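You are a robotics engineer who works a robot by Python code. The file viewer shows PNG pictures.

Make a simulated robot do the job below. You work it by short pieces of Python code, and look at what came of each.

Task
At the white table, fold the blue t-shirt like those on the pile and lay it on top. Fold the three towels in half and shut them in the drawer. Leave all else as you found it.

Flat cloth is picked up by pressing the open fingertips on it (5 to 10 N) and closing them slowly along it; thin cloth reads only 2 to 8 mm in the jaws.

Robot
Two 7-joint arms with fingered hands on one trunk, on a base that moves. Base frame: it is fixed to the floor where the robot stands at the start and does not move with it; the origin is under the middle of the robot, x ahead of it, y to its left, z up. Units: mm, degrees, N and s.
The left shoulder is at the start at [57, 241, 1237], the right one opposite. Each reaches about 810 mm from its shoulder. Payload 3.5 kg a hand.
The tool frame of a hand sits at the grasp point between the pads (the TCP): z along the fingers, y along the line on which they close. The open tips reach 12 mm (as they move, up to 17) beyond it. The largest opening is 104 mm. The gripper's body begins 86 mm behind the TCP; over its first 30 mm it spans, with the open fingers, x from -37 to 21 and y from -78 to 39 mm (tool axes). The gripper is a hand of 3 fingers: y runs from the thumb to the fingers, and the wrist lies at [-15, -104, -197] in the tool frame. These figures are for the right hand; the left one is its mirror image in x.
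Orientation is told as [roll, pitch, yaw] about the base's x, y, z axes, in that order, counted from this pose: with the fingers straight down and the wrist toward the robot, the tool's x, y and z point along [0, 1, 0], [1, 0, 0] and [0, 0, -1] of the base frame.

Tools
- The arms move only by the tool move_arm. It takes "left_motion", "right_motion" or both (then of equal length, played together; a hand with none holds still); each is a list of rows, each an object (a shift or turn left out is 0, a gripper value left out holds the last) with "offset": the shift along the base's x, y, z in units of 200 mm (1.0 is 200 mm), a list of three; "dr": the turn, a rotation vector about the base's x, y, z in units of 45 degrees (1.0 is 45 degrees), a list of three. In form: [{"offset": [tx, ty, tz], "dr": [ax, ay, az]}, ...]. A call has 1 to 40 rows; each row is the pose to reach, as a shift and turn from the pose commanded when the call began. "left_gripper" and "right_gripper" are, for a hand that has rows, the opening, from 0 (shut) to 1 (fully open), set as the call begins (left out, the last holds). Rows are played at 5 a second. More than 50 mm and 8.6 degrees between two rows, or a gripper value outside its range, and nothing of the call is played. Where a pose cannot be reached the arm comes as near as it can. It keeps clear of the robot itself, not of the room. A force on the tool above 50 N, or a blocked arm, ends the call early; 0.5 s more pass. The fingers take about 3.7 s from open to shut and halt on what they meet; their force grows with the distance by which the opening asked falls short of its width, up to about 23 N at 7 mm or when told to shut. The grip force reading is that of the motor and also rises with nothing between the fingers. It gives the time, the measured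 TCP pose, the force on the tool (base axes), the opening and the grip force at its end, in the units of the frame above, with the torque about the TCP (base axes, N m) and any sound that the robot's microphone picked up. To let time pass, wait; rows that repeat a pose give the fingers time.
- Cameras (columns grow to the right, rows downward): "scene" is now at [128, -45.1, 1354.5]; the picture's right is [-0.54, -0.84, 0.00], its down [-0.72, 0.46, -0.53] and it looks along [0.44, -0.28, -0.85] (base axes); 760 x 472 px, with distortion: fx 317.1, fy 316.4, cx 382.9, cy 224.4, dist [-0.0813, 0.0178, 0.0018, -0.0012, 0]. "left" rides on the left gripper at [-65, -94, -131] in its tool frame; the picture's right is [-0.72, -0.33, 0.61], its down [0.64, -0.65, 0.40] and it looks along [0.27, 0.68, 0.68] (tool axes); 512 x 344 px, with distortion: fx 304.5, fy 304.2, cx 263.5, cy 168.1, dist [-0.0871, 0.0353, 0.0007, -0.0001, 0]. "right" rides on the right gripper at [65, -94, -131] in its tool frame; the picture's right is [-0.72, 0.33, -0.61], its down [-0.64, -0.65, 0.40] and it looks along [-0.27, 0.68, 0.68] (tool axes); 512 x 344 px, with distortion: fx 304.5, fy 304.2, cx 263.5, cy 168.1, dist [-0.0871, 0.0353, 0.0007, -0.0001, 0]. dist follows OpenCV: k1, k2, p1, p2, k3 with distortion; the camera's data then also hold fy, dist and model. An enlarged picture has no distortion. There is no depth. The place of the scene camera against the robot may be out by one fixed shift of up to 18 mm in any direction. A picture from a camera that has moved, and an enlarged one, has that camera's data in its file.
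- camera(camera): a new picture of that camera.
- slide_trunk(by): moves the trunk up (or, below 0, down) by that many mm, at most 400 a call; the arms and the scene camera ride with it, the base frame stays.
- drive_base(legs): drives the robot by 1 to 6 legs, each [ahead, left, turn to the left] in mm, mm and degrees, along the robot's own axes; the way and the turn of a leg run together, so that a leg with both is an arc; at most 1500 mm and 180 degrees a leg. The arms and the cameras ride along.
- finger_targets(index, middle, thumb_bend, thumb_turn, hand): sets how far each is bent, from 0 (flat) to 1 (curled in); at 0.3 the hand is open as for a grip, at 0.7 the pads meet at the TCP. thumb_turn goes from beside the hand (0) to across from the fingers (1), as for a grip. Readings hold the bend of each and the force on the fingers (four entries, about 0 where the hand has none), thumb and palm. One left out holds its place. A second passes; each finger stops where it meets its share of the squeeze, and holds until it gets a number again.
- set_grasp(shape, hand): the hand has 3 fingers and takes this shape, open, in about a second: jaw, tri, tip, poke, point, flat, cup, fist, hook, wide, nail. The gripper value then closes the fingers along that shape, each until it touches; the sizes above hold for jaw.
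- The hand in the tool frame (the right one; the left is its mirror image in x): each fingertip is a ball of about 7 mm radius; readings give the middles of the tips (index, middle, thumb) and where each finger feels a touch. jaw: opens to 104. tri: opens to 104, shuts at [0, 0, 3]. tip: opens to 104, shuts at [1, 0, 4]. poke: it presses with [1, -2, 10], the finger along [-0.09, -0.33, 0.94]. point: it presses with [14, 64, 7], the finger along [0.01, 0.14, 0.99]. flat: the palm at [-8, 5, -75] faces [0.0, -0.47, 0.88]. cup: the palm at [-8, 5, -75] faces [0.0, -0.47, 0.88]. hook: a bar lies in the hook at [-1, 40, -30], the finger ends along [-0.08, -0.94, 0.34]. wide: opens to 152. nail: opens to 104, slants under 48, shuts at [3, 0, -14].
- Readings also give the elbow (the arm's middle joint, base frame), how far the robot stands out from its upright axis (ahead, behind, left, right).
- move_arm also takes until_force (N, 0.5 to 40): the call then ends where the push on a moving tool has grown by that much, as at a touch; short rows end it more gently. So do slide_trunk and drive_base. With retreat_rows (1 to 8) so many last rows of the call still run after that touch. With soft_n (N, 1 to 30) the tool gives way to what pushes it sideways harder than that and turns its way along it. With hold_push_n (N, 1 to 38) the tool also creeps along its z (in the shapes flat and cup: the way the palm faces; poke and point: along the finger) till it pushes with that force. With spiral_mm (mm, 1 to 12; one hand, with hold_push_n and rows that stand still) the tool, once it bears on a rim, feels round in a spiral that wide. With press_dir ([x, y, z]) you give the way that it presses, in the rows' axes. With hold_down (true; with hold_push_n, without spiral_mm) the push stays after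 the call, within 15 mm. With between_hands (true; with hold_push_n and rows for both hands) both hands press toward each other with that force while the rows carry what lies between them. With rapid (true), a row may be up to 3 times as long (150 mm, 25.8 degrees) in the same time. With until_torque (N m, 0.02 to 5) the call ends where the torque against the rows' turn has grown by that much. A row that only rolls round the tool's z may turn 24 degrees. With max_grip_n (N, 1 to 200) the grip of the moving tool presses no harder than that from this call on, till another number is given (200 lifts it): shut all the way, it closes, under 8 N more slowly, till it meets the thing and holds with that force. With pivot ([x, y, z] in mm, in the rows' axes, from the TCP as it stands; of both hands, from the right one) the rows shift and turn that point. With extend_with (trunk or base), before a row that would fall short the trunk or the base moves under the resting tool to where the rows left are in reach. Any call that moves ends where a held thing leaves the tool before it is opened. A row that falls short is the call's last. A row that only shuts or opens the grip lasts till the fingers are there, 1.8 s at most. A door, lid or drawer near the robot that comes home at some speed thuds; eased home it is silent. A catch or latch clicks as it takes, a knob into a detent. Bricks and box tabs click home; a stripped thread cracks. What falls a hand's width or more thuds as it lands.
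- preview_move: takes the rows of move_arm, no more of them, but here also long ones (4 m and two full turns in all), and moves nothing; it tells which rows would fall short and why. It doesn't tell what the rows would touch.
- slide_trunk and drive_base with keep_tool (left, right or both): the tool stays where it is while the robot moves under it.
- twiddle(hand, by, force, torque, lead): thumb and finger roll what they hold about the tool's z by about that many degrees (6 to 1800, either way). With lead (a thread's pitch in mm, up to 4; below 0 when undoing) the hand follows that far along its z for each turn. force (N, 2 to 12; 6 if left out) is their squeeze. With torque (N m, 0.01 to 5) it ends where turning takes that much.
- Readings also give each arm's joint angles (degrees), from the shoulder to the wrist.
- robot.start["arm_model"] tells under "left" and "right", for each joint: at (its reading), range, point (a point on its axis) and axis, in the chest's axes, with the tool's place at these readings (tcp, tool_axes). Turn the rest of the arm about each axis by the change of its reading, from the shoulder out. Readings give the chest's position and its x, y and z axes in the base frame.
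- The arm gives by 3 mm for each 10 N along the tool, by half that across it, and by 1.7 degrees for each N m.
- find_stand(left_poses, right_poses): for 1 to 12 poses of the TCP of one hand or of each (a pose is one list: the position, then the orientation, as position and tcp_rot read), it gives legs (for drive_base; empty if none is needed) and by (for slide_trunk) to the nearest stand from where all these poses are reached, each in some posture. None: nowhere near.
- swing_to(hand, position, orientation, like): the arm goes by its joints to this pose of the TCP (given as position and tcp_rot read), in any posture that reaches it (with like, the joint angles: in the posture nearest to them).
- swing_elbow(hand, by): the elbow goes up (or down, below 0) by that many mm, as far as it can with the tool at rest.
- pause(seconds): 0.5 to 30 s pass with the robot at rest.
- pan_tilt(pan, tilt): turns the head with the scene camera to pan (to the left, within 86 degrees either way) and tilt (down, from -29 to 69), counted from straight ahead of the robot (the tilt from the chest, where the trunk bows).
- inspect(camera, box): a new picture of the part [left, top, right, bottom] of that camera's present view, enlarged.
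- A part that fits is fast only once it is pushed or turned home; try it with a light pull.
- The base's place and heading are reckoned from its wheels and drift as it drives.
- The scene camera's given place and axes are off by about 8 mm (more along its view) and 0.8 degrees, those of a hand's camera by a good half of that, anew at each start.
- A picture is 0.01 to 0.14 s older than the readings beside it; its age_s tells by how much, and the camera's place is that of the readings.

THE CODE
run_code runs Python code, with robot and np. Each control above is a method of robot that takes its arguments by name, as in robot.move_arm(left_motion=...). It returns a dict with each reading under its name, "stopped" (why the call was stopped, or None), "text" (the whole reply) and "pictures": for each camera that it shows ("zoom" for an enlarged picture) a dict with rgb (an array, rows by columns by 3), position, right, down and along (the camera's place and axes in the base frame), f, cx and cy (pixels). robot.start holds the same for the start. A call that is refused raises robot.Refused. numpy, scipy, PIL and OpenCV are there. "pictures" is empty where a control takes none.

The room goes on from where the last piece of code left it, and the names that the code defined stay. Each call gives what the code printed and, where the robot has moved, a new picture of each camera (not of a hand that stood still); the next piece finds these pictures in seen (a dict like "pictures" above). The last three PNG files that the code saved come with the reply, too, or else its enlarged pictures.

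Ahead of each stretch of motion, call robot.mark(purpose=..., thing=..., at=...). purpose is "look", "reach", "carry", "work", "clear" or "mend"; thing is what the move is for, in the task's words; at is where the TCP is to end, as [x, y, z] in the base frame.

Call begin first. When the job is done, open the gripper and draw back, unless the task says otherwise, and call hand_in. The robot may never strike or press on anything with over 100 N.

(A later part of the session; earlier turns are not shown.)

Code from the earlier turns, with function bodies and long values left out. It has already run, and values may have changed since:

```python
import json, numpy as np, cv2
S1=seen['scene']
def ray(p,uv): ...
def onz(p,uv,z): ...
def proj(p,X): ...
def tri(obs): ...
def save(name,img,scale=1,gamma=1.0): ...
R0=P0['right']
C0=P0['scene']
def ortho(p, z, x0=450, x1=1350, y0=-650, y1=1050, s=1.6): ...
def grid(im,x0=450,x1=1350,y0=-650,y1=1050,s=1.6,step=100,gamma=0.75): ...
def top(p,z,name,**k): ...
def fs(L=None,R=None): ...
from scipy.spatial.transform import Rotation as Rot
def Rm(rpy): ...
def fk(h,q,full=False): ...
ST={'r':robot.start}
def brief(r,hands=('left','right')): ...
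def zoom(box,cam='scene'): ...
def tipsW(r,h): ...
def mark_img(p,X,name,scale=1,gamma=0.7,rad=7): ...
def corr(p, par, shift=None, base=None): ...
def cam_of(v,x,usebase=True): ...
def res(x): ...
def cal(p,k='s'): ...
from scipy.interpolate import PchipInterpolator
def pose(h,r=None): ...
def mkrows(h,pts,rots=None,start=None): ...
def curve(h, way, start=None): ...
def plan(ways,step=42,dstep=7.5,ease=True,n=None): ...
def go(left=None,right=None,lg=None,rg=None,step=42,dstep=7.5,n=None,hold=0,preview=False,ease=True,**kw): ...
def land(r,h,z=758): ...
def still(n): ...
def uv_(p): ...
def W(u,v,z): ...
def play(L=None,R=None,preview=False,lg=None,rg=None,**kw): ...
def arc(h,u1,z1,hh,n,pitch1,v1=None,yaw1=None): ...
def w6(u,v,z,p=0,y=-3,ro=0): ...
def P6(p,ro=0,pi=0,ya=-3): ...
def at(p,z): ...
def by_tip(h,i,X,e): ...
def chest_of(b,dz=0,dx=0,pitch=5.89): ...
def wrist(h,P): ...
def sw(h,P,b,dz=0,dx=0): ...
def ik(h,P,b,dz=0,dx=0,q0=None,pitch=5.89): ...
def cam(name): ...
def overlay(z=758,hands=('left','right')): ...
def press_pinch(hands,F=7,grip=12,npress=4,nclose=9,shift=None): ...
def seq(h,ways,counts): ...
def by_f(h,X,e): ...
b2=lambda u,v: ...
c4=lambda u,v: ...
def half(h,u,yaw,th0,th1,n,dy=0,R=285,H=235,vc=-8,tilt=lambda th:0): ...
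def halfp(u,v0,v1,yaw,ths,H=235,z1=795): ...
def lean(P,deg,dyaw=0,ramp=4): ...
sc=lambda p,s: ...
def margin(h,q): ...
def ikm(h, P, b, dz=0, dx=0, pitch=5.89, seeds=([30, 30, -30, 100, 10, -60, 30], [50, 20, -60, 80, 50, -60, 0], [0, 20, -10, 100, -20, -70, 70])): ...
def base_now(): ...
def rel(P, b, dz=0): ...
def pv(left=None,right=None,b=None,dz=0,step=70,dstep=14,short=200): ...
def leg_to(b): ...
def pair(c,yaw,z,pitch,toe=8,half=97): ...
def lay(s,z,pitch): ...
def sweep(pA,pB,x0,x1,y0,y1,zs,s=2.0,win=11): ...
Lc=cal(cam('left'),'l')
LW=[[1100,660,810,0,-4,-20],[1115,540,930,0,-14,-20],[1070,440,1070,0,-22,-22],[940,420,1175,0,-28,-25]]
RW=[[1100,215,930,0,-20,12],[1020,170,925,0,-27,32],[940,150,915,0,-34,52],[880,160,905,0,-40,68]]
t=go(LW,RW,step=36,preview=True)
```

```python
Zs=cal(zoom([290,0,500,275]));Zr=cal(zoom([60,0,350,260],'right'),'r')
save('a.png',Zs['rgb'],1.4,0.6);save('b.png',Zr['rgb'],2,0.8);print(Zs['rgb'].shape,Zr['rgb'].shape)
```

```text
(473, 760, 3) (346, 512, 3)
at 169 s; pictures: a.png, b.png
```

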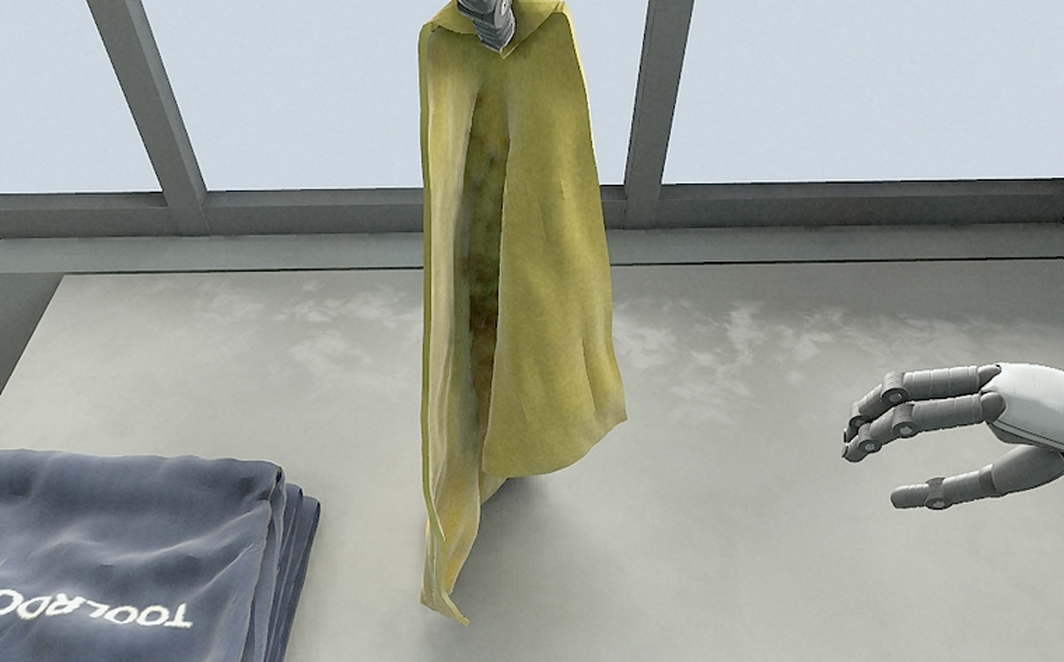

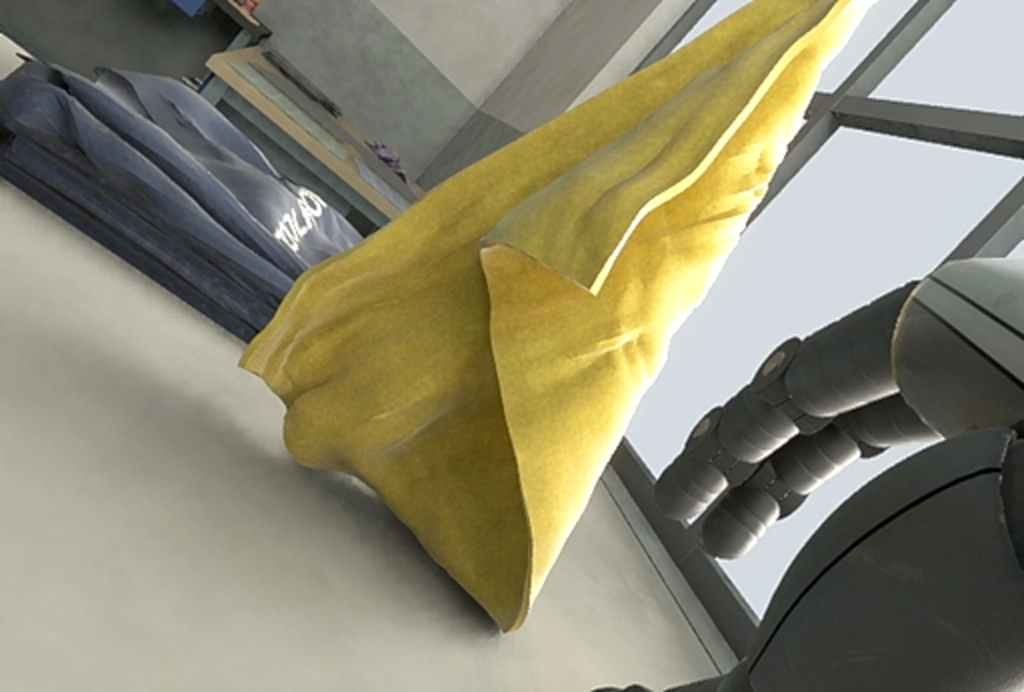

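```python
pl=tipsW(ST['r'],'left').mean(0);print(pl)
for n,a,b in(('C3',(626,420),(595,293)),('C2',(467,624),(240,365)),('bend',(485,472),(482,247)),('C3 edge',(612,340),(640,212))):
    X,e=tri([(Zs,sc(a,1.4)),(Zr,sc(b,2))]);print(n,X,e,np.linalg.norm(X-pl).round())
print(onz(Zr,sc((508,630),2),753))
```

```text
[ 942.47  423.31 1166.6 ]
C3 [906.4 343.  943.9] [0.3, 0.3] 239.0
C2 [843.4 458.2 795. ] [1.0, 1.0] 386.0
bend [889.  438.2 921.6] [0.1, 0.1] 251.0
C3 edge [913.3 360.9 992. ] [11.4, 11.4] 188.0
[[1046.3  407.4  753. ]]
at 169 s; pictures: none, as the robot has not moved
```

```python
from scipy.spatial.transform import Slerp
def plan(ways,step=42,dstep=7.5,ease=True,n=None):
    Ws={h:curve(h,w) for h,w in ways.items()}
    Rs={h:Rot.from_euler('xyz',Wp[:,3:],degrees=True) for h,Wp in Ws.items()}
    seg=np.max([np.maximum(np.linalg.norm(np.diff(Ws[h][:,:3],axis=0),axis=1)/step,np.degrees((Rs[h][1:]*Rs[h][:-1].inv()).magnitude())/dstep) for h in Ws],0)
    seg=np.maximum(seg,1e-3);t=np.r_[0,np.cumsum(seg)]
    def mk(h):
        Wp=Ws[h][:,:3];fp=PchipInterpolator(t,Wp) if len(t)>2 else (lambda s:Wp[0]+np.outer(s/t[-1],Wp[1]-Wp[0]));fr=Slerp(t,Rs[h])
        return lambda s:np.c_[fp(s),fr(np.clip(s,0,t[-1])).as_euler('xyz',degrees=True)]
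    F={h:mk(h) for h in Ws}
    N=n or max(1,int(np.ceil(t[-1]))+(1 if ease and t[-1]>1.5 else 0))
    while True:
        w=np.ones(N)
        if ease and N>=3: w[0]=0.55;w[-1]=0.45
        s=np.cumsum(w)/w.sum()*t[-1];out={h:f(s) for h,f in F.items()};ok=True
        for h,P in out.items():
            Q=np.vstack([Ws[h][0],P]);R_=Rot.from_euler('xyz',Q[:,3:],degrees=True)
            if np.linalg.norm(np.diff(Q[:,:3],axis=0),axis=1).max()>49 or np.degrees((R_[1:]*R_[:-1].inv()).magnitude()).max()>8.4: ok=False
        if ok: return out
        N+=1
RW=[[917,292,965,82,0,10]]
t=go(None,RW+[[905,362,963,82,0,10]],dstep=8,preview=True)
if 'every row' in t:
    robot.mark(purpose="reach",thing="yellow towel (second corner)",at=[917,292,965])
    r=go(None,RW,dstep=8)
    Zs=cal(zoom([380,100,540,215]));mark_img(Zs,tipsW(r,'right'),'a.png',1)
    Rc=cal(cam('right'),'r');save('b.png',Rc['rgb'],2,0.8)
```

```text
14 rows: every row is in reach
right fingertips at the last pose, as now bent (base frame): [[935.0, 373.0, 969.0], [935.0, 370.0, 952.0], [874.0, 360.0, 963.0]]
t=175.4 stopped=None base=[415.0, 476.8, -5.5] chest=[471.5, 469.2, 1162.0] trunk=[-257.0, 497.0]
  right: p=[916.8, 292.4, 966.0] rot=[82.2, -0.2, 10.0] F=[1.5, 1.4, 0.1] w=46.7 g=0.1 tips=[[6.4, 30.9, 4.0], [-10.2, 31.0, 4.1], [-0.2, -31.3, 2.8]] ff=[0.1, 0.0, 0.0, 0.0, 0.0, 0.0] q=[45.6, 51.1, -46.9, 91.4, 142.9, -39.8, -1.4]
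  right joints allow a turn about the tool's z of: [140.0, -80.0]
at 175 s; pictures: scene, right, a.png, b.png
```

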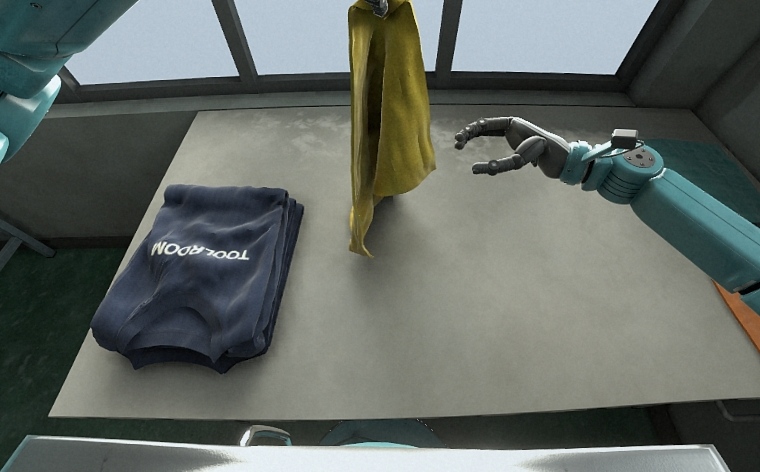

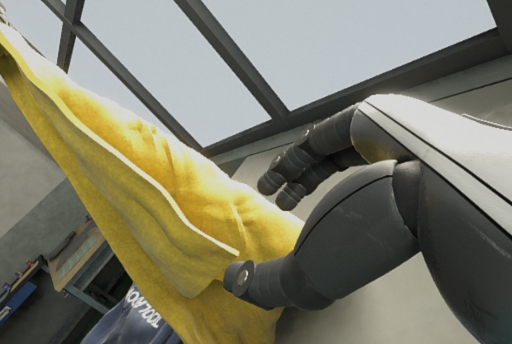

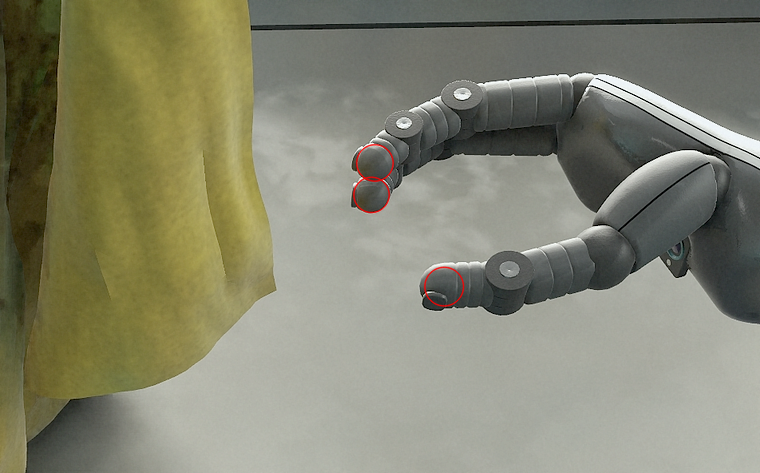

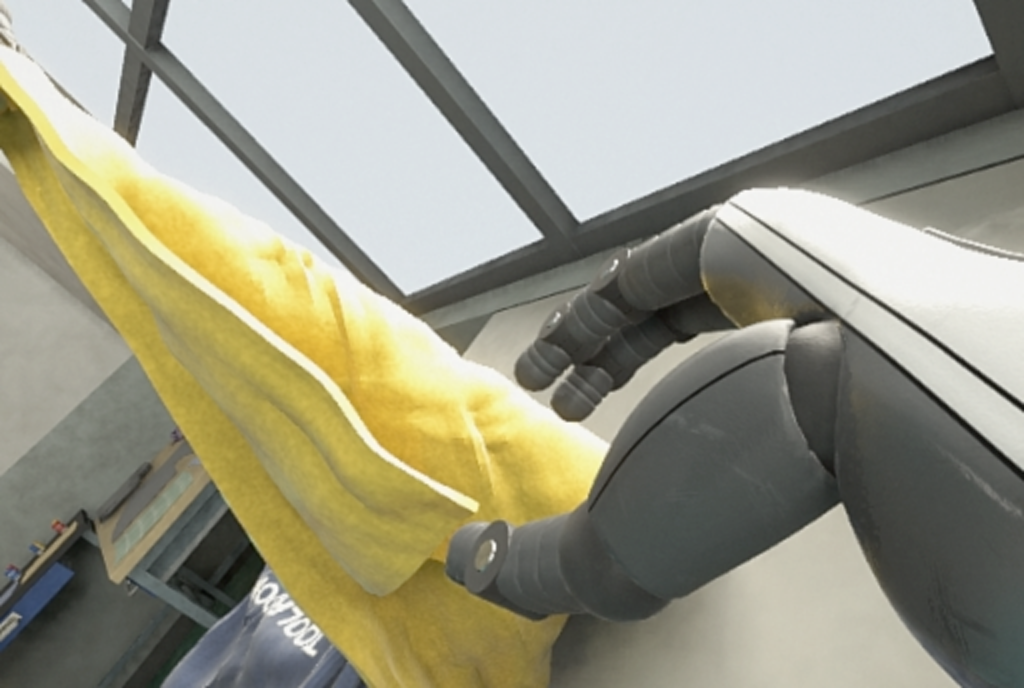

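```python
X,e=tri([(Zs,(275,290)),(Rc,sc((477,507),2))]);print(X,e)
X2,e2=tri([(Zs,(262,205)),(Rc,sc((375,445),2))]);print(X2,e2)
g=X+np.array([-6,21,17])
if np.linalg.norm(X-[906,343,944])<25:
    robot.mark(purpose="reach",thing="yellow towel (second corner)",at=list(g))
    r=go(None,[np.r_[g,82,0,10]],step=25)
    Zs=cal(zoom([370,100,530,215]));mark_img(Zs,tipsW(r,'right'),'a.png',1)
```

```text
[913.4 343.3 941.5] [1.1, 1.1]
[911.2 354.  984.4] [1.0, 1.0]
t=176.6 stopped=None base=[415.0, 476.8, -5.5] chest=[471.6, 469.2, 1162.0] trunk=[-257.0, 497.0]
  right: p=[907.0, 364.4, 958.4] rot=[82.1, -0.3, 10.0] F=[1.8, 1.2, -0.2] w=46.7 g=0.1 tips=[[6.4, 30.9, 4.0], [-10.2, 31.0, 4.1], [-0.2, -31.3, 2.8]] ff=[0.1, 0.0, 0.0, 0.0, 0.0, 0.1] q=[46.7, 46.5, -53.0, 98.4, 134.9, -28.1, 4.5]
  right joints allow a turn about the tool's z of: [150.0, -100.0]
at 177 s; pictures: scene, right, a.png
```

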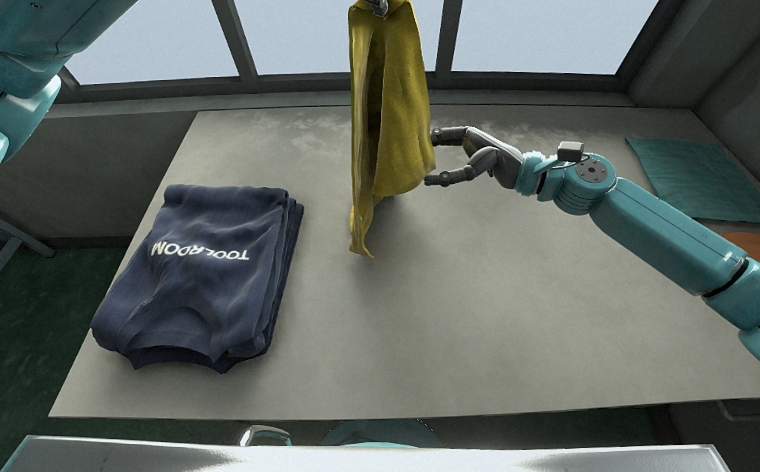

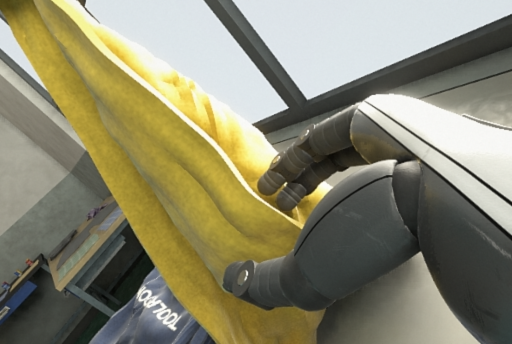

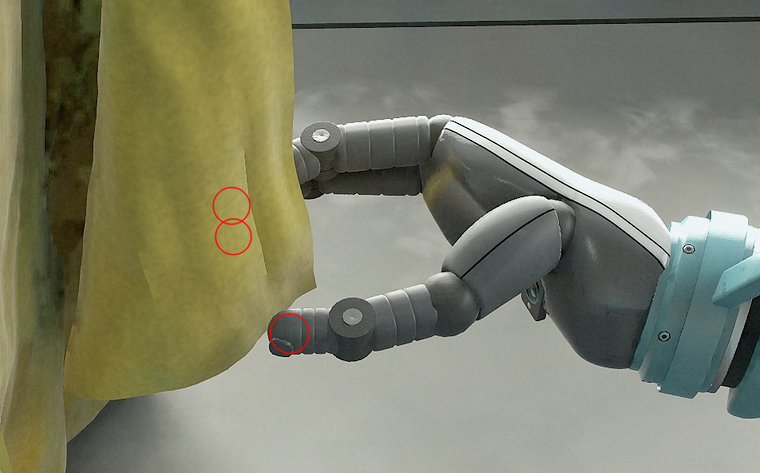

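```python
robot.mark(purpose="work",thing="yellow towel (second corner)",at=list(pose('right')[0]))
r=brief(robot.move_arm(right_motion=still(1),right_gripper=0,max_grip_n=15),('right',))
pl,el=pose('left');pr,er=pose('right')
Lend=np.array([900,560,1185,0,-28,-18.]);Rend=np.array([888,340,1185,8,-28,4.])
LW=[np.r_[pl+(Lend[:3]-pl)*f,el+(Lend[3:]-el)*f] for f in(1/3,2/3,1)]
d0=pr-pl;RW=[]
sl=Slerp([0,1],Rot.from_euler('xyz',[er,Rend[3:]],degrees=True))
a0=np.arctan2(-d0[1],-d0[2])
for f,Lw in zip((1/3,2/3,1),LW):
    a=a0+(np.pi/2-a0)*f;rad=214+6*f
    RW.append(np.r_[Lw[:3]+[d0[0]*(1-f)-12*f,-rad*np.sin(a),-rad*np.cos(a)],sl(f).as_euler('xyz',degrees=True)])
print(np.round(RW))
t=go(LW,RW,step=28,dstep=7,preview=True)
```

```text
t=179.4 stopped=None base=[415.0, 476.8, -5.5] chest=[471.6, 469.2, 1162.0] trunk=[-257.0, 497.0]
  right: p=[907.3, 364.4, 958.3] rot=[82.1, -0.3, 10.0] F=[2.0, 1.4, 0.5] w=0.0 g=15.6 tips=[[1.6, 3.3, 4.1], [-12.6, 3.8, 3.8], [-2.8, -9.0, 4.0]] ff=[0.0, 0.1, 0.0, 0.0, 0.0, 0.0] q=[46.7, 46.4, -53.0, 98.3, 134.9, -28.2, 4.5]
  right joints allow a turn about the tool's z of: [150.0, -100.0]
[[ 901.  329. 1010.   58.   -8.    4.]
 [ 894.  316. 1088.   34.  -18.    2.]
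 [ 888.  340. 1185.    8.  -28.    4.]]
13 rows: every row is in reach
left fingertips at the last pose, as now bent (base frame): [[907.0, 553.0, 1184.0], [912.0, 568.0, 1184.0], [894.0, 563.0, 1177.0]]
right fingertips at the last pose, as now bent (base frame): [[894.0, 342.0, 1183.0], [895.0, 329.0, 1182.0], [883.0, 337.0, 1177.0]]
at 179 s; pictures: scene, right
```

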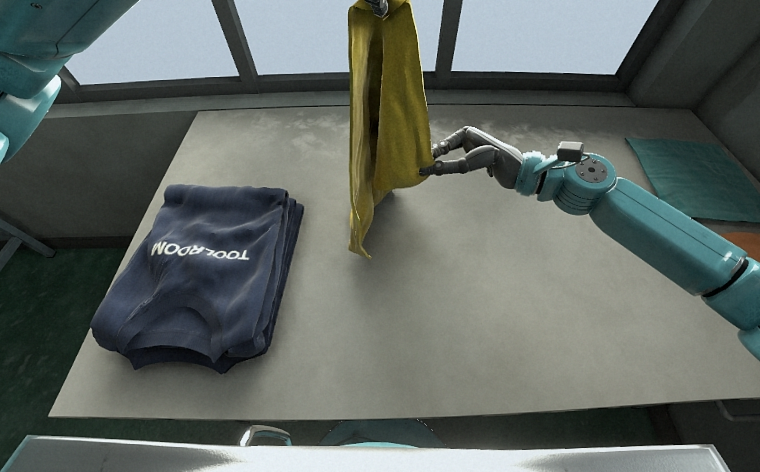

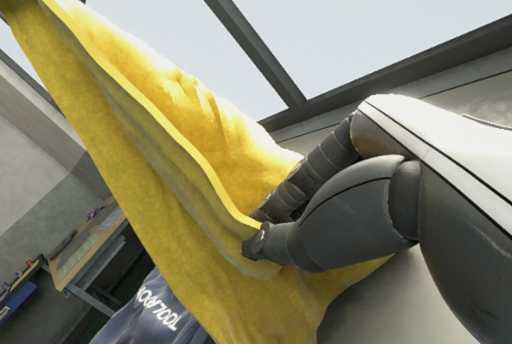

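```python
for f,a,b in zip((1/3,2/3,1),LW,RW): a[1]-=65*f;b[1]-=65*f;a[0]+=25*f;b[0]+=25*f
t=go(LW,RW,step=28,dstep=7,preview=True)
if 'every row' in t:
    robot.mark(purpose="work",thing="yellow towel (spread it)",at=list(RW[-1][:3]))
    r=go(LW,RW,step=28,dstep=7)
```

```text
13 rows: every row is in reach
left fingertips at the last pose, as now bent (base frame): [[932.0, 488.0, 1184.0], [937.0, 503.0, 1184.0], [919.0, 498.0, 1177.0]]
right fingertips at the last pose, as now bent (base frame): [[919.0, 278.0, 1183.0], [920.0, 264.0, 1182.0], [908.0, 273.0, 1177.0]]
t=182.9 stopped=None base=[415.0, 476.8, -5.5] chest=[471.0, 469.2, 1162.9] trunk=[-257.0, 497.0]
  left: p=[924.9, 494.4, 1185.4] rot=[-0.1, -28.1, -18.0] F=[-1.0, -1.8, 1.4] w=0.0 g=15.1 tips=[[-3.8, 6.4, 5.5], [11.3, 6.7, 4.7], [1.7, -11.0, 4.4]] ff=[0.0, 0.0, 0.0, 0.0, 0.0, 0.0] q=[100.2, 30.0, -57.2, 125.8, 44.7, -99.3, 65.8]
  right: p=[913.0, 275.4, 1185.2] rot=[8.2, -27.8, 3.4] F=[0.6, 2.6, 0.2] w=0.0 g=15.0 tips=[[1.7, 3.6, 3.4], [-12.6, 3.8, 3.8], [-1.9, -9.5, 4.1]] ff=[0.0, 0.0, 0.1, 0.0, 0.0, 0.1] q=[113.6, 55.4, -72.7, 128.5, 58.4, -73.3, 69.9]
  left joints allow a turn about the tool's z of: [220.0, -140.0] | right joints allow a turn about the tool's z of: [110.0, -220.0]
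at 183 s; pictures: scene, right, left
```

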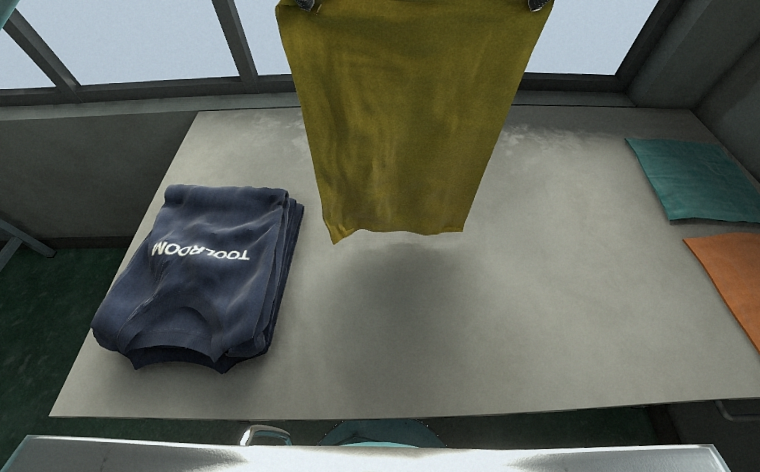

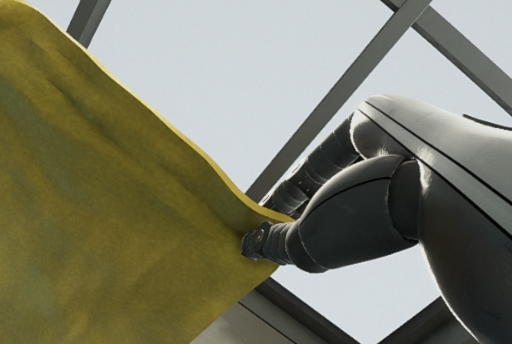

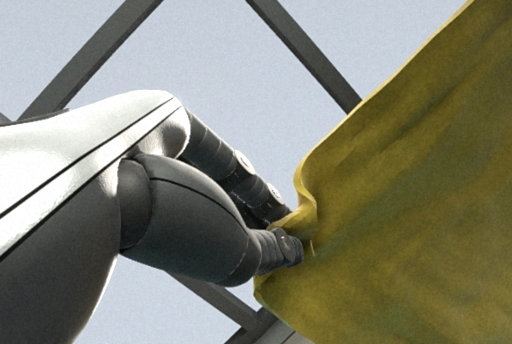

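```python
Sx=cal(cam('scene'))
def onx(p,uv,x):
    d=ray(p,uv);t=(x-p['position'][0])/d[:,0];return np.round(p['position']+d*t[:,None],1)
print(onx(Sx,[(332,243),(462,231),(380,231),(276,8)],922))
bt=[300,125,-3]
robot.mark(purpose="carry",thing="yellow towel",at=[810,165,1185])
r=brief(robot.drive_base(legs=[leg_to(bt)]));print(base_now())
def pair2(c,z,pitch,half=110,yaw=-3):
    b=np.array([-np.sin(np.radians(yaw)),np.cos(np.radians(yaw)),0]);c=np.array([c[0],c[1],z],float)
    return np.r_[c+b*half,0,pitch,yaw-13],np.r_[c-b*half,4,pitch,yaw+5]
for xs in (1050,1020):
    path=[pair2([xs,20],1175,-38),pair2([xs-15,21],1135,-36),pair2([xs-110,26],1055,-28),pair2([xs-260,33],915,-12),pair2([xs-385,40],778,0)]
    print(pv([p[0] for p in path],[p[1] for p in path],step=45))
```

```text
[[ 922.   530.4  733.7]
 [ 922.   259.2  742.8]
 [ 922.   430.7  765.5]
 [ 922.   527.4 1171.5]]
t=188.7 stopped=None base=[295.7, 132.7, -3.6] chest=[356.8, 129.8, 1162.8] trunk=[-257.0, 497.0]
  left: p=[809.3, 172.0, 1185.5] rot=[-0.1, -28.1, -15.9] F=[-0.2, -1.4, 1.1] w=0.0 g=15.0 tips=[[-3.8, 6.4, 5.5], [11.3, 6.7, 4.7], [1.7, -11.0, 4.4]] ff=[0.0, 0.0, 0.1, 0.1, 0.0, 0.0] q=[100.3, 29.9, -57.1, 125.8, 44.7, -99.4, 65.7]
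  right: p=[805.7, -47.5, 1184.6] rot=[8.3, -27.7, 5.6] F=[0.5, 2.3, 0.3] w=0.0 g=14.8 tips=[[1.7, 3.6, 3.4], [-12.6, 3.8, 3.8], [-1.9, -9.5, 4.1]] ff=[0.0, 0.1, 0.1, 0.1, 0.1, 0.1] q=[113.5, 55.5, -72.7, 128.5, 58.4, -73.2, 69.9]
[299.9  133.15  -3.37]
[6, 7, 10, 15, 20] every row is in reach
[5, 6, 9, 14, 19] every row is in reach
at 189 s; pictures: scene, right, left
```

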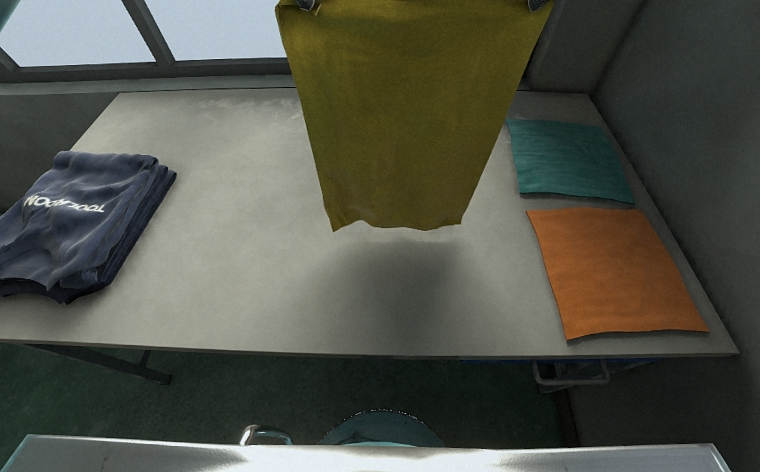

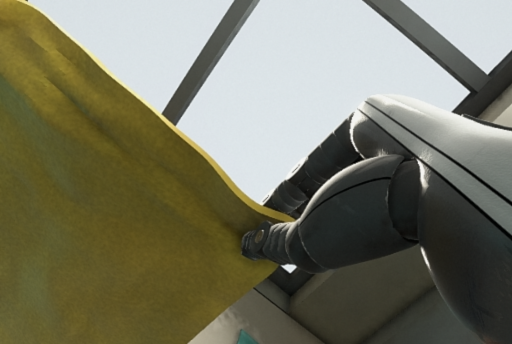

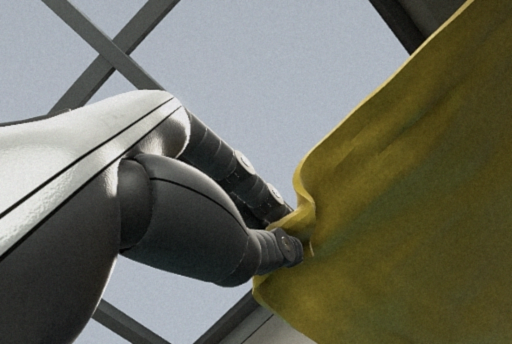

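```python
for xs in (1090,1070,1050):
    path=[pair2([xs-60,30],1195,-38),pair2([xs,22],1180,-42),pair2([xs-35,24],1135,-40),pair2([xs-130,28],1050,-30),pair2([800,35],905,-14),pair2([700,40],810,-3),pair2([655,42],774,0)]
    t=go([p[0] for p in path],[p[1] for p in path],step=32,preview=True)
    if 'every row' in t: break
if 'every row' in t:
    robot.mark(purpose="carry",thing="yellow towel (lay it out flat)",at=list(path[-1][0][:3]))
    r=go([p[0] for p in path],[p[1] for p in path],step=32)
    S10=cal(cam('scene'));top(S10,755,'a.png',x0=450,x1=1300,y0=-650,y1=350,s=1.1,step=50)
```

```text
29 rows: every row is in reach
left fingertips at the last pose, as now bent (base frame): [[667.0, 146.0, 769.0], [671.0, 161.0, 769.0], [652.0, 156.0, 770.0]]
right fingertips at the last pose, as now bent (base frame): [[653.0, -65.0, 770.0], [654.0, -79.0, 769.0], [641.0, -70.0, 770.0]]
t=196.9 stopped=None base=[295.5, 132.3, -3.6] chest=[356.7, 129.6, 1163.0] trunk=[-257.0, 497.0]
  left: p=[659.9, 150.9, 774.4] rot=[0.1, -0.3, -16.0] F=[-0.2, -1.7, 0.9] w=0.0 g=15.4 tips=[[-3.7, 5.1, 4.2], [10.9, 6.6, 5.1], [1.7, -11.0, 4.4]] ff=[0.0, 0.0, 0.0, 0.1, 0.0, 0.0] q=[51.2, 27.8, -87.8, 127.4, 6.2, -92.2, 79.0]
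  right: p=[649.0, -67.2, 774.1] rot=[4.1, -0.3, 2.0] F=[0.0, 2.2, 0.5] w=0.0 g=14.9 tips=[[1.7, 3.6, 3.4], [-11.8, 3.3, 4.4], [-2.2, -10.3, 4.0]] ff=[0.0, 0.1, 0.0, 0.0, 0.0, 0.0] q=[59.9, 59.1, -97.6, 137.7, 6.8, -71.5, 90.7]
  left joints allow a turn about the tool's z of: [260.0, -30.0] | right joints allow a turn about the tool's z of: [80.0, -60.0]
at 197 s; pictures: scene, right, left, a.png
```

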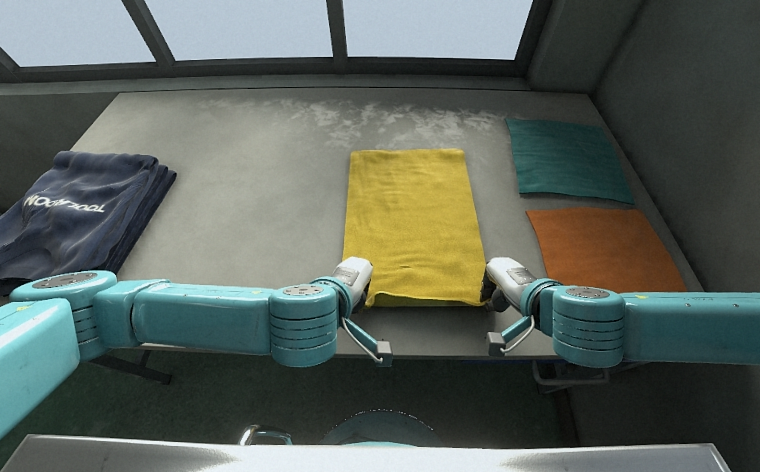

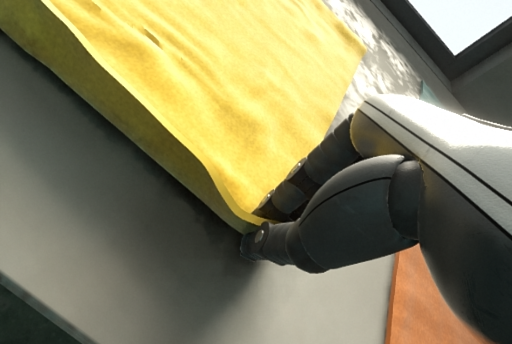

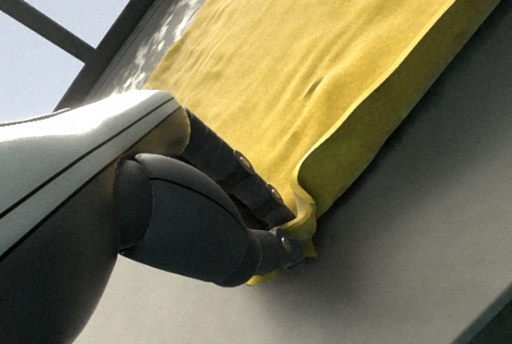

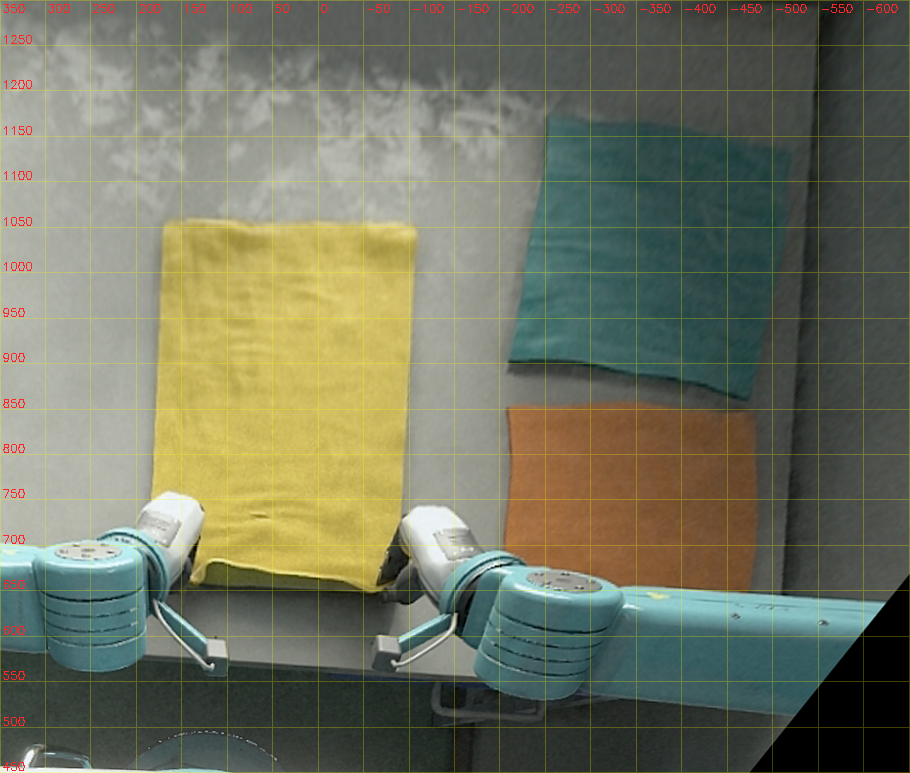

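```python
pl,el=pose('left');pr,er=pose('right')
dx=[0,-2,-8,-15,-22,-32,-48,-64,-72,-70];dz=[-3,-4,-4,-3,-2,-1,0,2,14,40];pt=[0,0,2,4,7,10,12,14,16,18]
L=[np.r_[pl+[a,0,b],0,p,-16] for a,b,p in zip(dx,dz,pt)];R=[np.r_[pr+[a,0,b],3,p,2] for a,b,p in zip(dx,dz,pt)]
t=play(L,R,preview=True)
if 'every row' in t:
    robot.mark(purpose="clear",thing="yellow towel",at=list(L[-1][:3]))
    r=play(L,R,lg=0.48,rg=0.48)
    S10=cal(cam('scene'));top(S10,755,'a.png',x0=450,x1=1300,y0=-650,y1=350,s=1.1,step=50)
```

```text
right hand would fall short: row 9, 10 (row 9: joint 4 at its end (1 is at the shoulder); short by 7.0 mm and 1.0 degrees; the last pose is in reach with the trunk moved by 50.0 mm; with extend_with the robot looks for a place from which the rows are in reach)
left fingertips at the last pose, as now bent (base frame): [[594.0, 147.0, 808.0], [598.0, 161.0, 807.0], [581.0, 156.0, 813.0]]
right fingertips at the last pose, as now bent (base frame): [[582.0, -66.0, 809.0], [581.0, -80.0, 809.0], [569.0, -70.0, 813.0]]
at 197 s; pictures: scene
```

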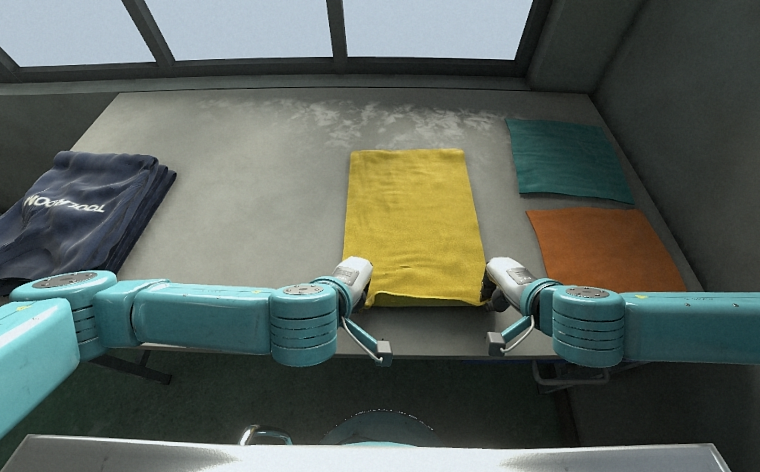

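```python
dx=[0,-2,-8,-15,-22,-32,-46,-58,-60,-52,-40];dz=[-3,-4,-4,-3,-1,1,2,3,14,34,50];pt=[0,0,2,4,7,10,12,14,14,12,8];dy=[0,0,0,0,0,0,0,2,18,52,85]
L=[np.r_[pl+[a,c,b],0,p,-16] for a,b,p,c in zip(dx,dz,pt,dy)];R=[np.r_[pr+[a,-c,b],3,p,2] for a,b,p,c in zip(dx,dz,pt,dy)]
t=play(L,R,preview=True)
if 'every row' in t:
    robot.mark(purpose="clear",thing="yellow towel",at=list(L[-1][:3]))
    r=play(L,R,lg=0.48,rg=0.48)
    S10=cal(cam('scene'));top(S10,755,'a.png',x0=450,x1=1300,y0=-650,y1=350,s=1.1,step=50)
```

```text
left hand would fall short: row 11 (row 11: joint 4 at its end (1 is at the shoulder); short by 13.0 mm and 1.0 degrees; the last pose is in reach with the trunk moved by 50.0 mm; with extend_with the robot looks for a place from which the rows are in reach)
right hand would fall short: row 10, 11 (row 10: joint 4 at its end (1 is at the shoulder); short by 41.0 mm and 2.0 degrees; the last pose is in reach with the trunk moved by 50.0 mm; with extend_with the robot looks for a place from which the rows are in reach)
left fingertips at the last pose, as now bent (base frame): [[625.0, 232.0, 819.0], [629.0, 246.0, 818.0], [611.0, 241.0, 821.0]]
right fingertips at the last pose, as now bent (base frame): [[613.0, -150.0, 820.0], [612.0, -164.0, 819.0], [599.0, -155.0, 822.0]]
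at 197 s; pictures: scene
```

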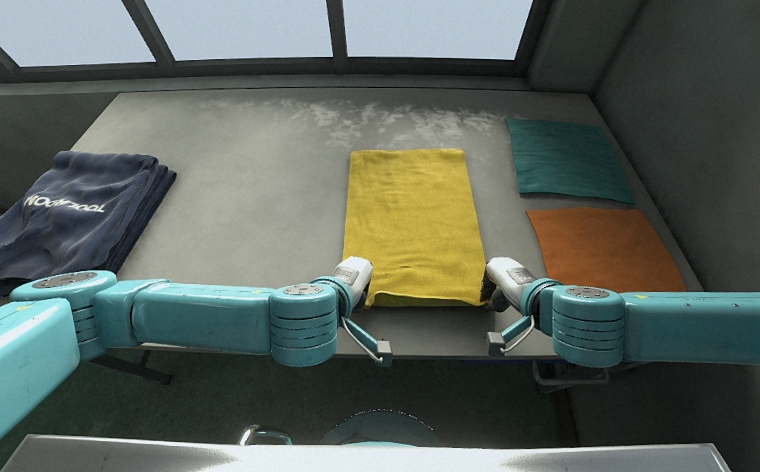

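```python
dx=[0,-2,-8,-15,-22,-32,-46,-56,-50,-20,15];dz=[-3,-4,-4,-3,-1,1,2,3,17,34,46];pt=[0,0,2,4,7,10,12,14,15,14,12];dy=[0,0,0,0,0,0,0,0,0,10,25]
L=[np.r_[pl+[a,c,b],0,p,-16] for a,b,p,c in zip(dx,dz,pt,dy)];R=[np.r_[pr+[a,-c,b],3,p,2] for a,b,p,c in zip(dx,dz,pt,dy)]
t=play(L,R,preview=True)
if 'every row' in t:
    robot.mark(purpose="clear",thing="yellow towel",at=list(L[-1][:3]))
    r=play(L,R,lg=0.48,rg=0.48)
    S10=cal(cam('scene'));top(S10,755,'a.png',x0=450,x1=1300,y0=-650,y1=350,s=1.1,step=50)
```

```text
every row is in reach
left fingertips at the last pose, as now bent (base frame): [[680.0, 172.0, 815.0], [684.0, 186.0, 814.0], [666.0, 181.0, 818.0]]
right fingertips at the last pose, as now bent (base frame): [[667.0, -90.0, 815.0], [667.0, -105.0, 815.0], [654.0, -95.0, 818.0]]
t=200.0 stopped=None base=[295.5, 132.3, -3.6] chest=[356.6, 129.6, 1162.6] trunk=[-257.0, 497.0]
  left: p=[676.1, 176.4, 820.4] rot=[-0.1, 12.3, -15.9] F=[-0.4, -0.2, 0.6] w=48.8 g=0.1 tips=[[-6.0, 31.4, 4.3], [10.7, 31.7, 4.1], [0.7, -32.9, 2.9]] ff=[0.0, 0.0, 0.1, 0.0, 0.1, 0.0] q=[57.8, 29.9, -75.3, 127.5, 32.3, -97.3, 71.5]
  right: p=[664.6, -93.0, 820.3] rot=[2.8, 12.4, 1.9] F=[-0.2, -0.3, 0.2] w=48.6 g=0.1 tips=[[5.7, 31.9, 4.0], [-11.0, 31.6, 4.1], [-0.2, -33.0, 3.6]] ff=[0.0, 0.1, 0.0, 0.0, 0.0, 0.1] q=[74.5, 61.9, -92.5, 135.5, 40.6, -72.1, 77.1]
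  left joints allow a turn about the tool's z of: [240.0, -90.0] | right joints allow a turn about the tool's z of: [100.0, -230.0]
at 200 s; pictures: scene, right, left, a.png
```

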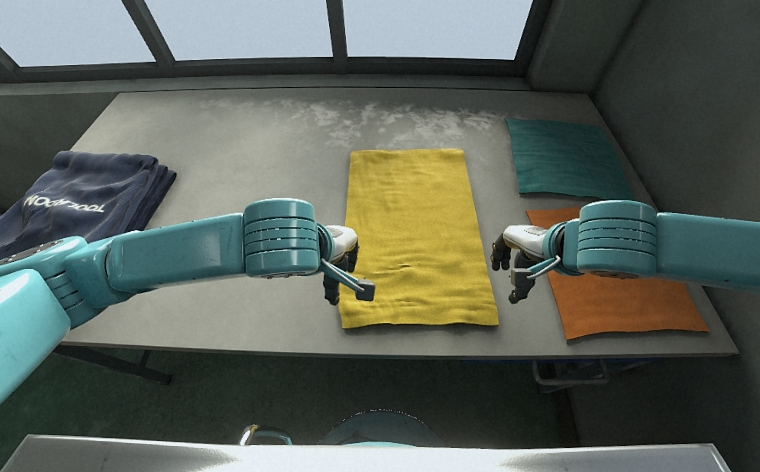

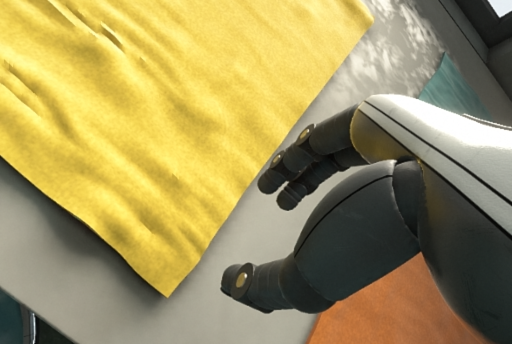

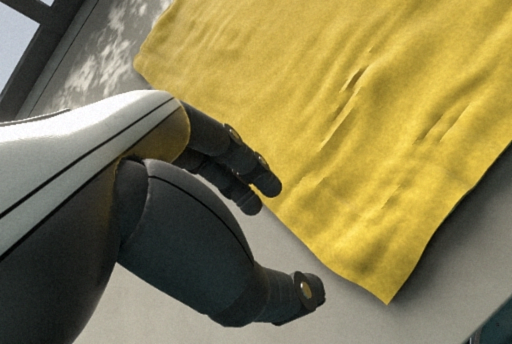

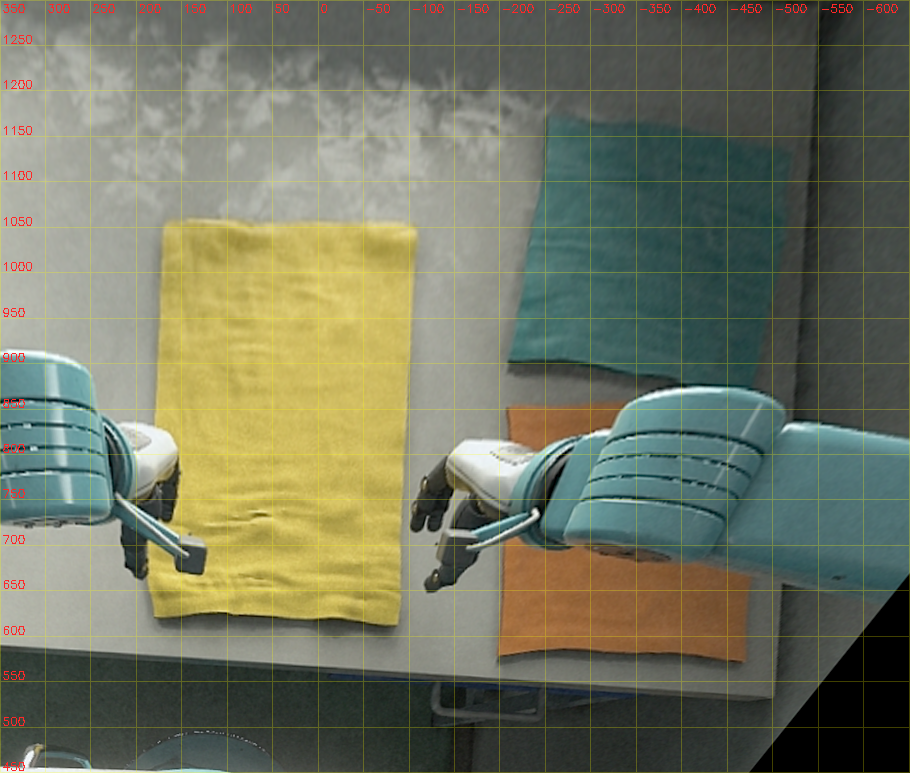

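```python
print(ST['r']['right_elbow'],ST['r']['left_elbow'],ST['r']['stands out'])
Zd=cal(zoom([440,330,720,450]));save('a.png',Zd['rgb'],1.3,0.45)
save('b.png',C0['rgb'][130:330,260:540],3.5,0.5)
save('c.png',S1['rgb'][270:472,420:700],3.5,0.5)
```

```text
[498.0, -373.0, 1088.0] [608.0, 482.0, 982.0] [450.0, 240.0, 430.0, 550.0]
at 200 s; pictures: a.png, b.png, c.png
```

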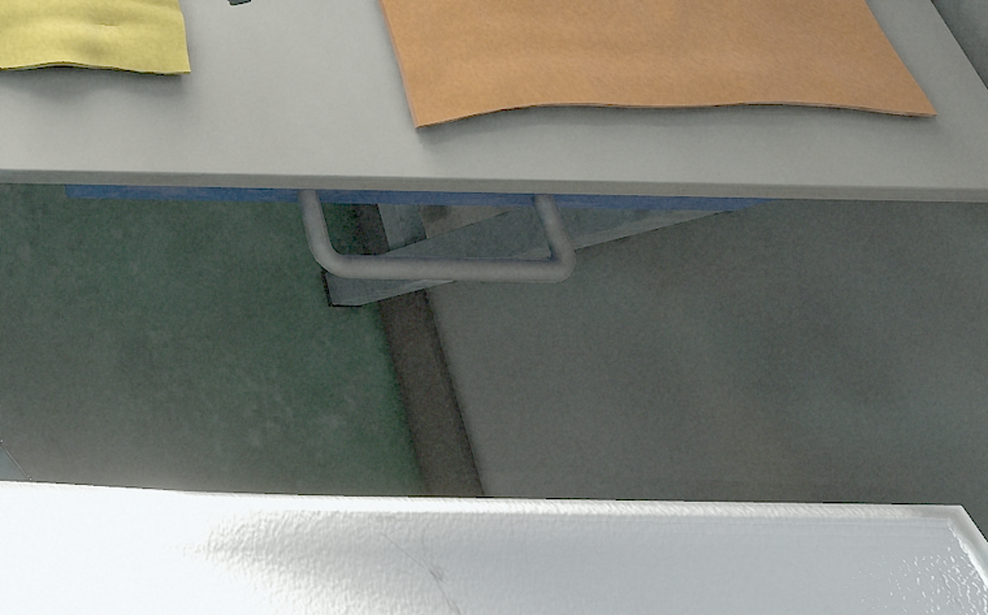

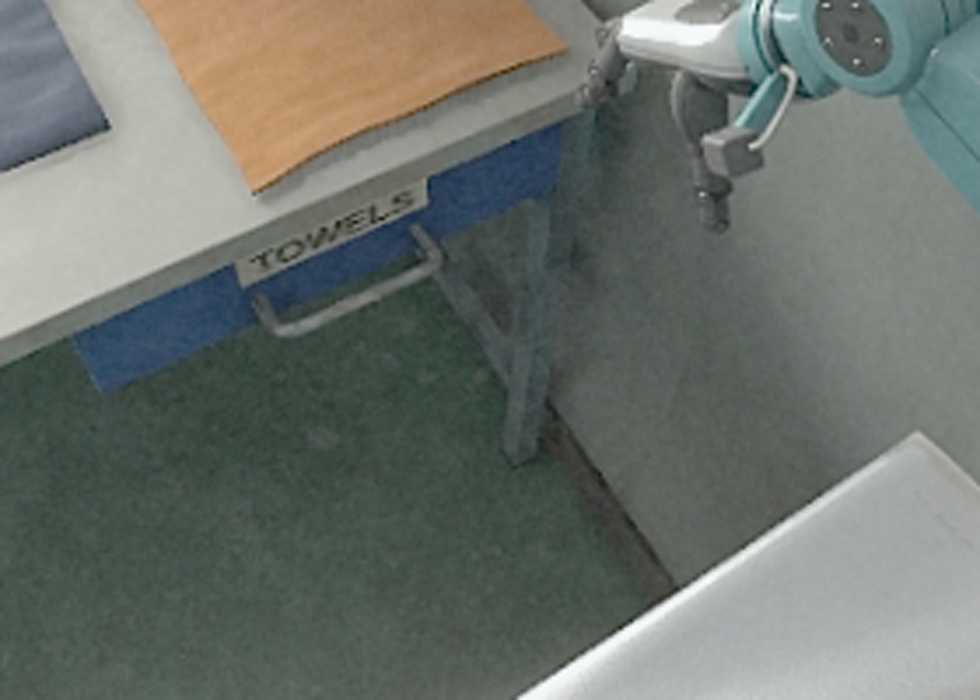

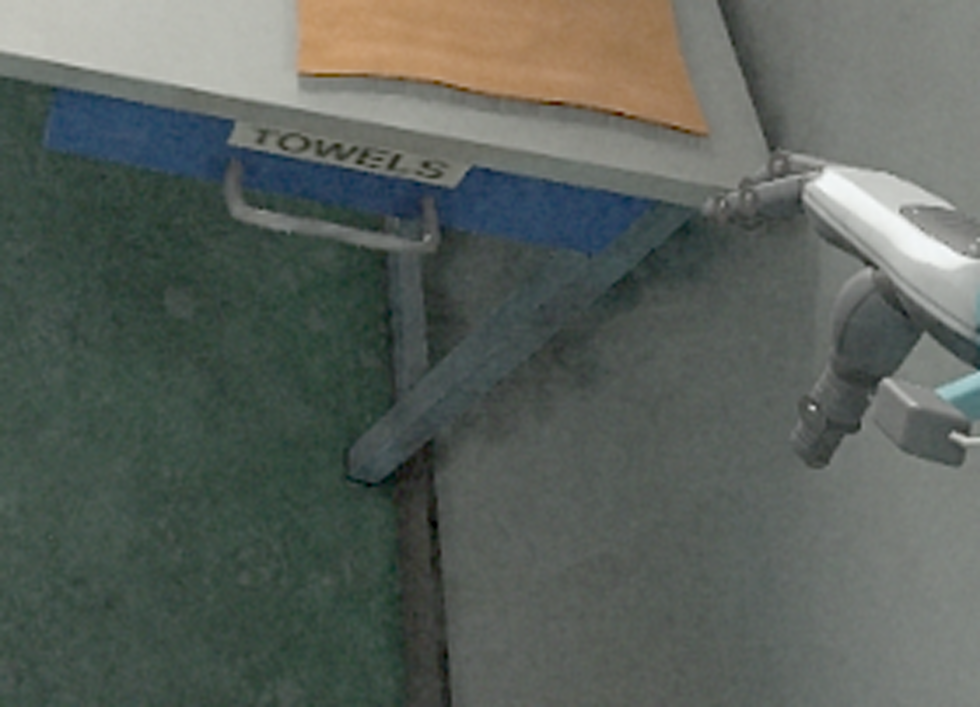

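```python
bC=lambda u,v:(260+(u+.5)/3.5-.5,130+(v+.5)/3.5-.5);cS=lambda u,v:(420+(u+.5)/3.5-.5,270+(v+.5)/3.5-.5)
c0=cal(C0);s1=cal(S1);r0=cal(R0,'r')
print('skirting now',onz(Zd,[sc((382,320),1.3),sc((422,490),1.3)],0).tolist())
print('skirting start',onz(s1,[cS(398,500),cS(408,700)],0).tolist())
print('handle L',tri([(c0,bC(280,330)),(s1,cS(238,212)),(r0,(55,71))]))
print('handle R',tri([(c0,bC(438,263)),(s1,cS(428,247)),(r0,(147,150))]))
print('foot L',tri([(c0,bC(260,300)),(s1,cS(236,163)),(r0,(78,57))]))
print('foot R',tri([(c0,bC(418,230)),(s1,cS(428,200)),(r0,(163,138))]))
print('front BL',tri([(c0,bC(104,393)),(s1,cS(42,148))]),'BR',tri([(c0,bC(556,193)),(s1,cS(596,257)),(r0,(230,210))]))
for z in (650,657): print('handle now',onz(Zd,[sc((335,263),1.3),sc((562,268),1.3),sc((445,268),1.3)],z).tolist())
print('front now',onz(Zd,[sc((66,197),1.3),sc((752,210),1.3)],633).tolist(),'table edge',onz(Zd,[sc((0,170),1.3),sc((985,186),1.3)],751).tolist())
```

```text
skirting now [[540.8, -518.5, 0.0], [387.4, -503.3, 0.0]]
skirting start [[565.0, -519.1, 0.0], [370.9, -508.5, 0.0]]
handle L (array([ 544.3, -178.6,  652.7]), [2.5, 2.8, 0.5])
handle R (array([ 537.1, -311.4,  653. ]), [1.5, 1.2, 2.3])
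foot L (array([ 579.8, -178.1,  653.2]), [0.7, 0.1, 0.7])
foot R (array([ 572.8, -316.2,  650.2]), [0.2, 1.5, 1.5])
front BL (array([601.1, -41.9, 598.2]), [2.0, 2.0]) BR (array([ 567. , -450.7,  618.4]), [2.9, 0.8, 3.7])
handle now [[529.6, -182.3, 650.0], [520.8, -311.6, 650.0], [524.0, -244.5, 650.0]]
handle now [[528.8, -179.0, 657.0], [520.1, -306.9, 657.0], [523.3, -240.6, 657.0]]
front now [[575.1, -38.1, 633.0], [547.7, -452.8, 633.0]] table edge [[568.8, 20.9, 751.0], [537.2, -474.4, 751.0]]
at 200 s; pictures: none, as the robot has not moved
```

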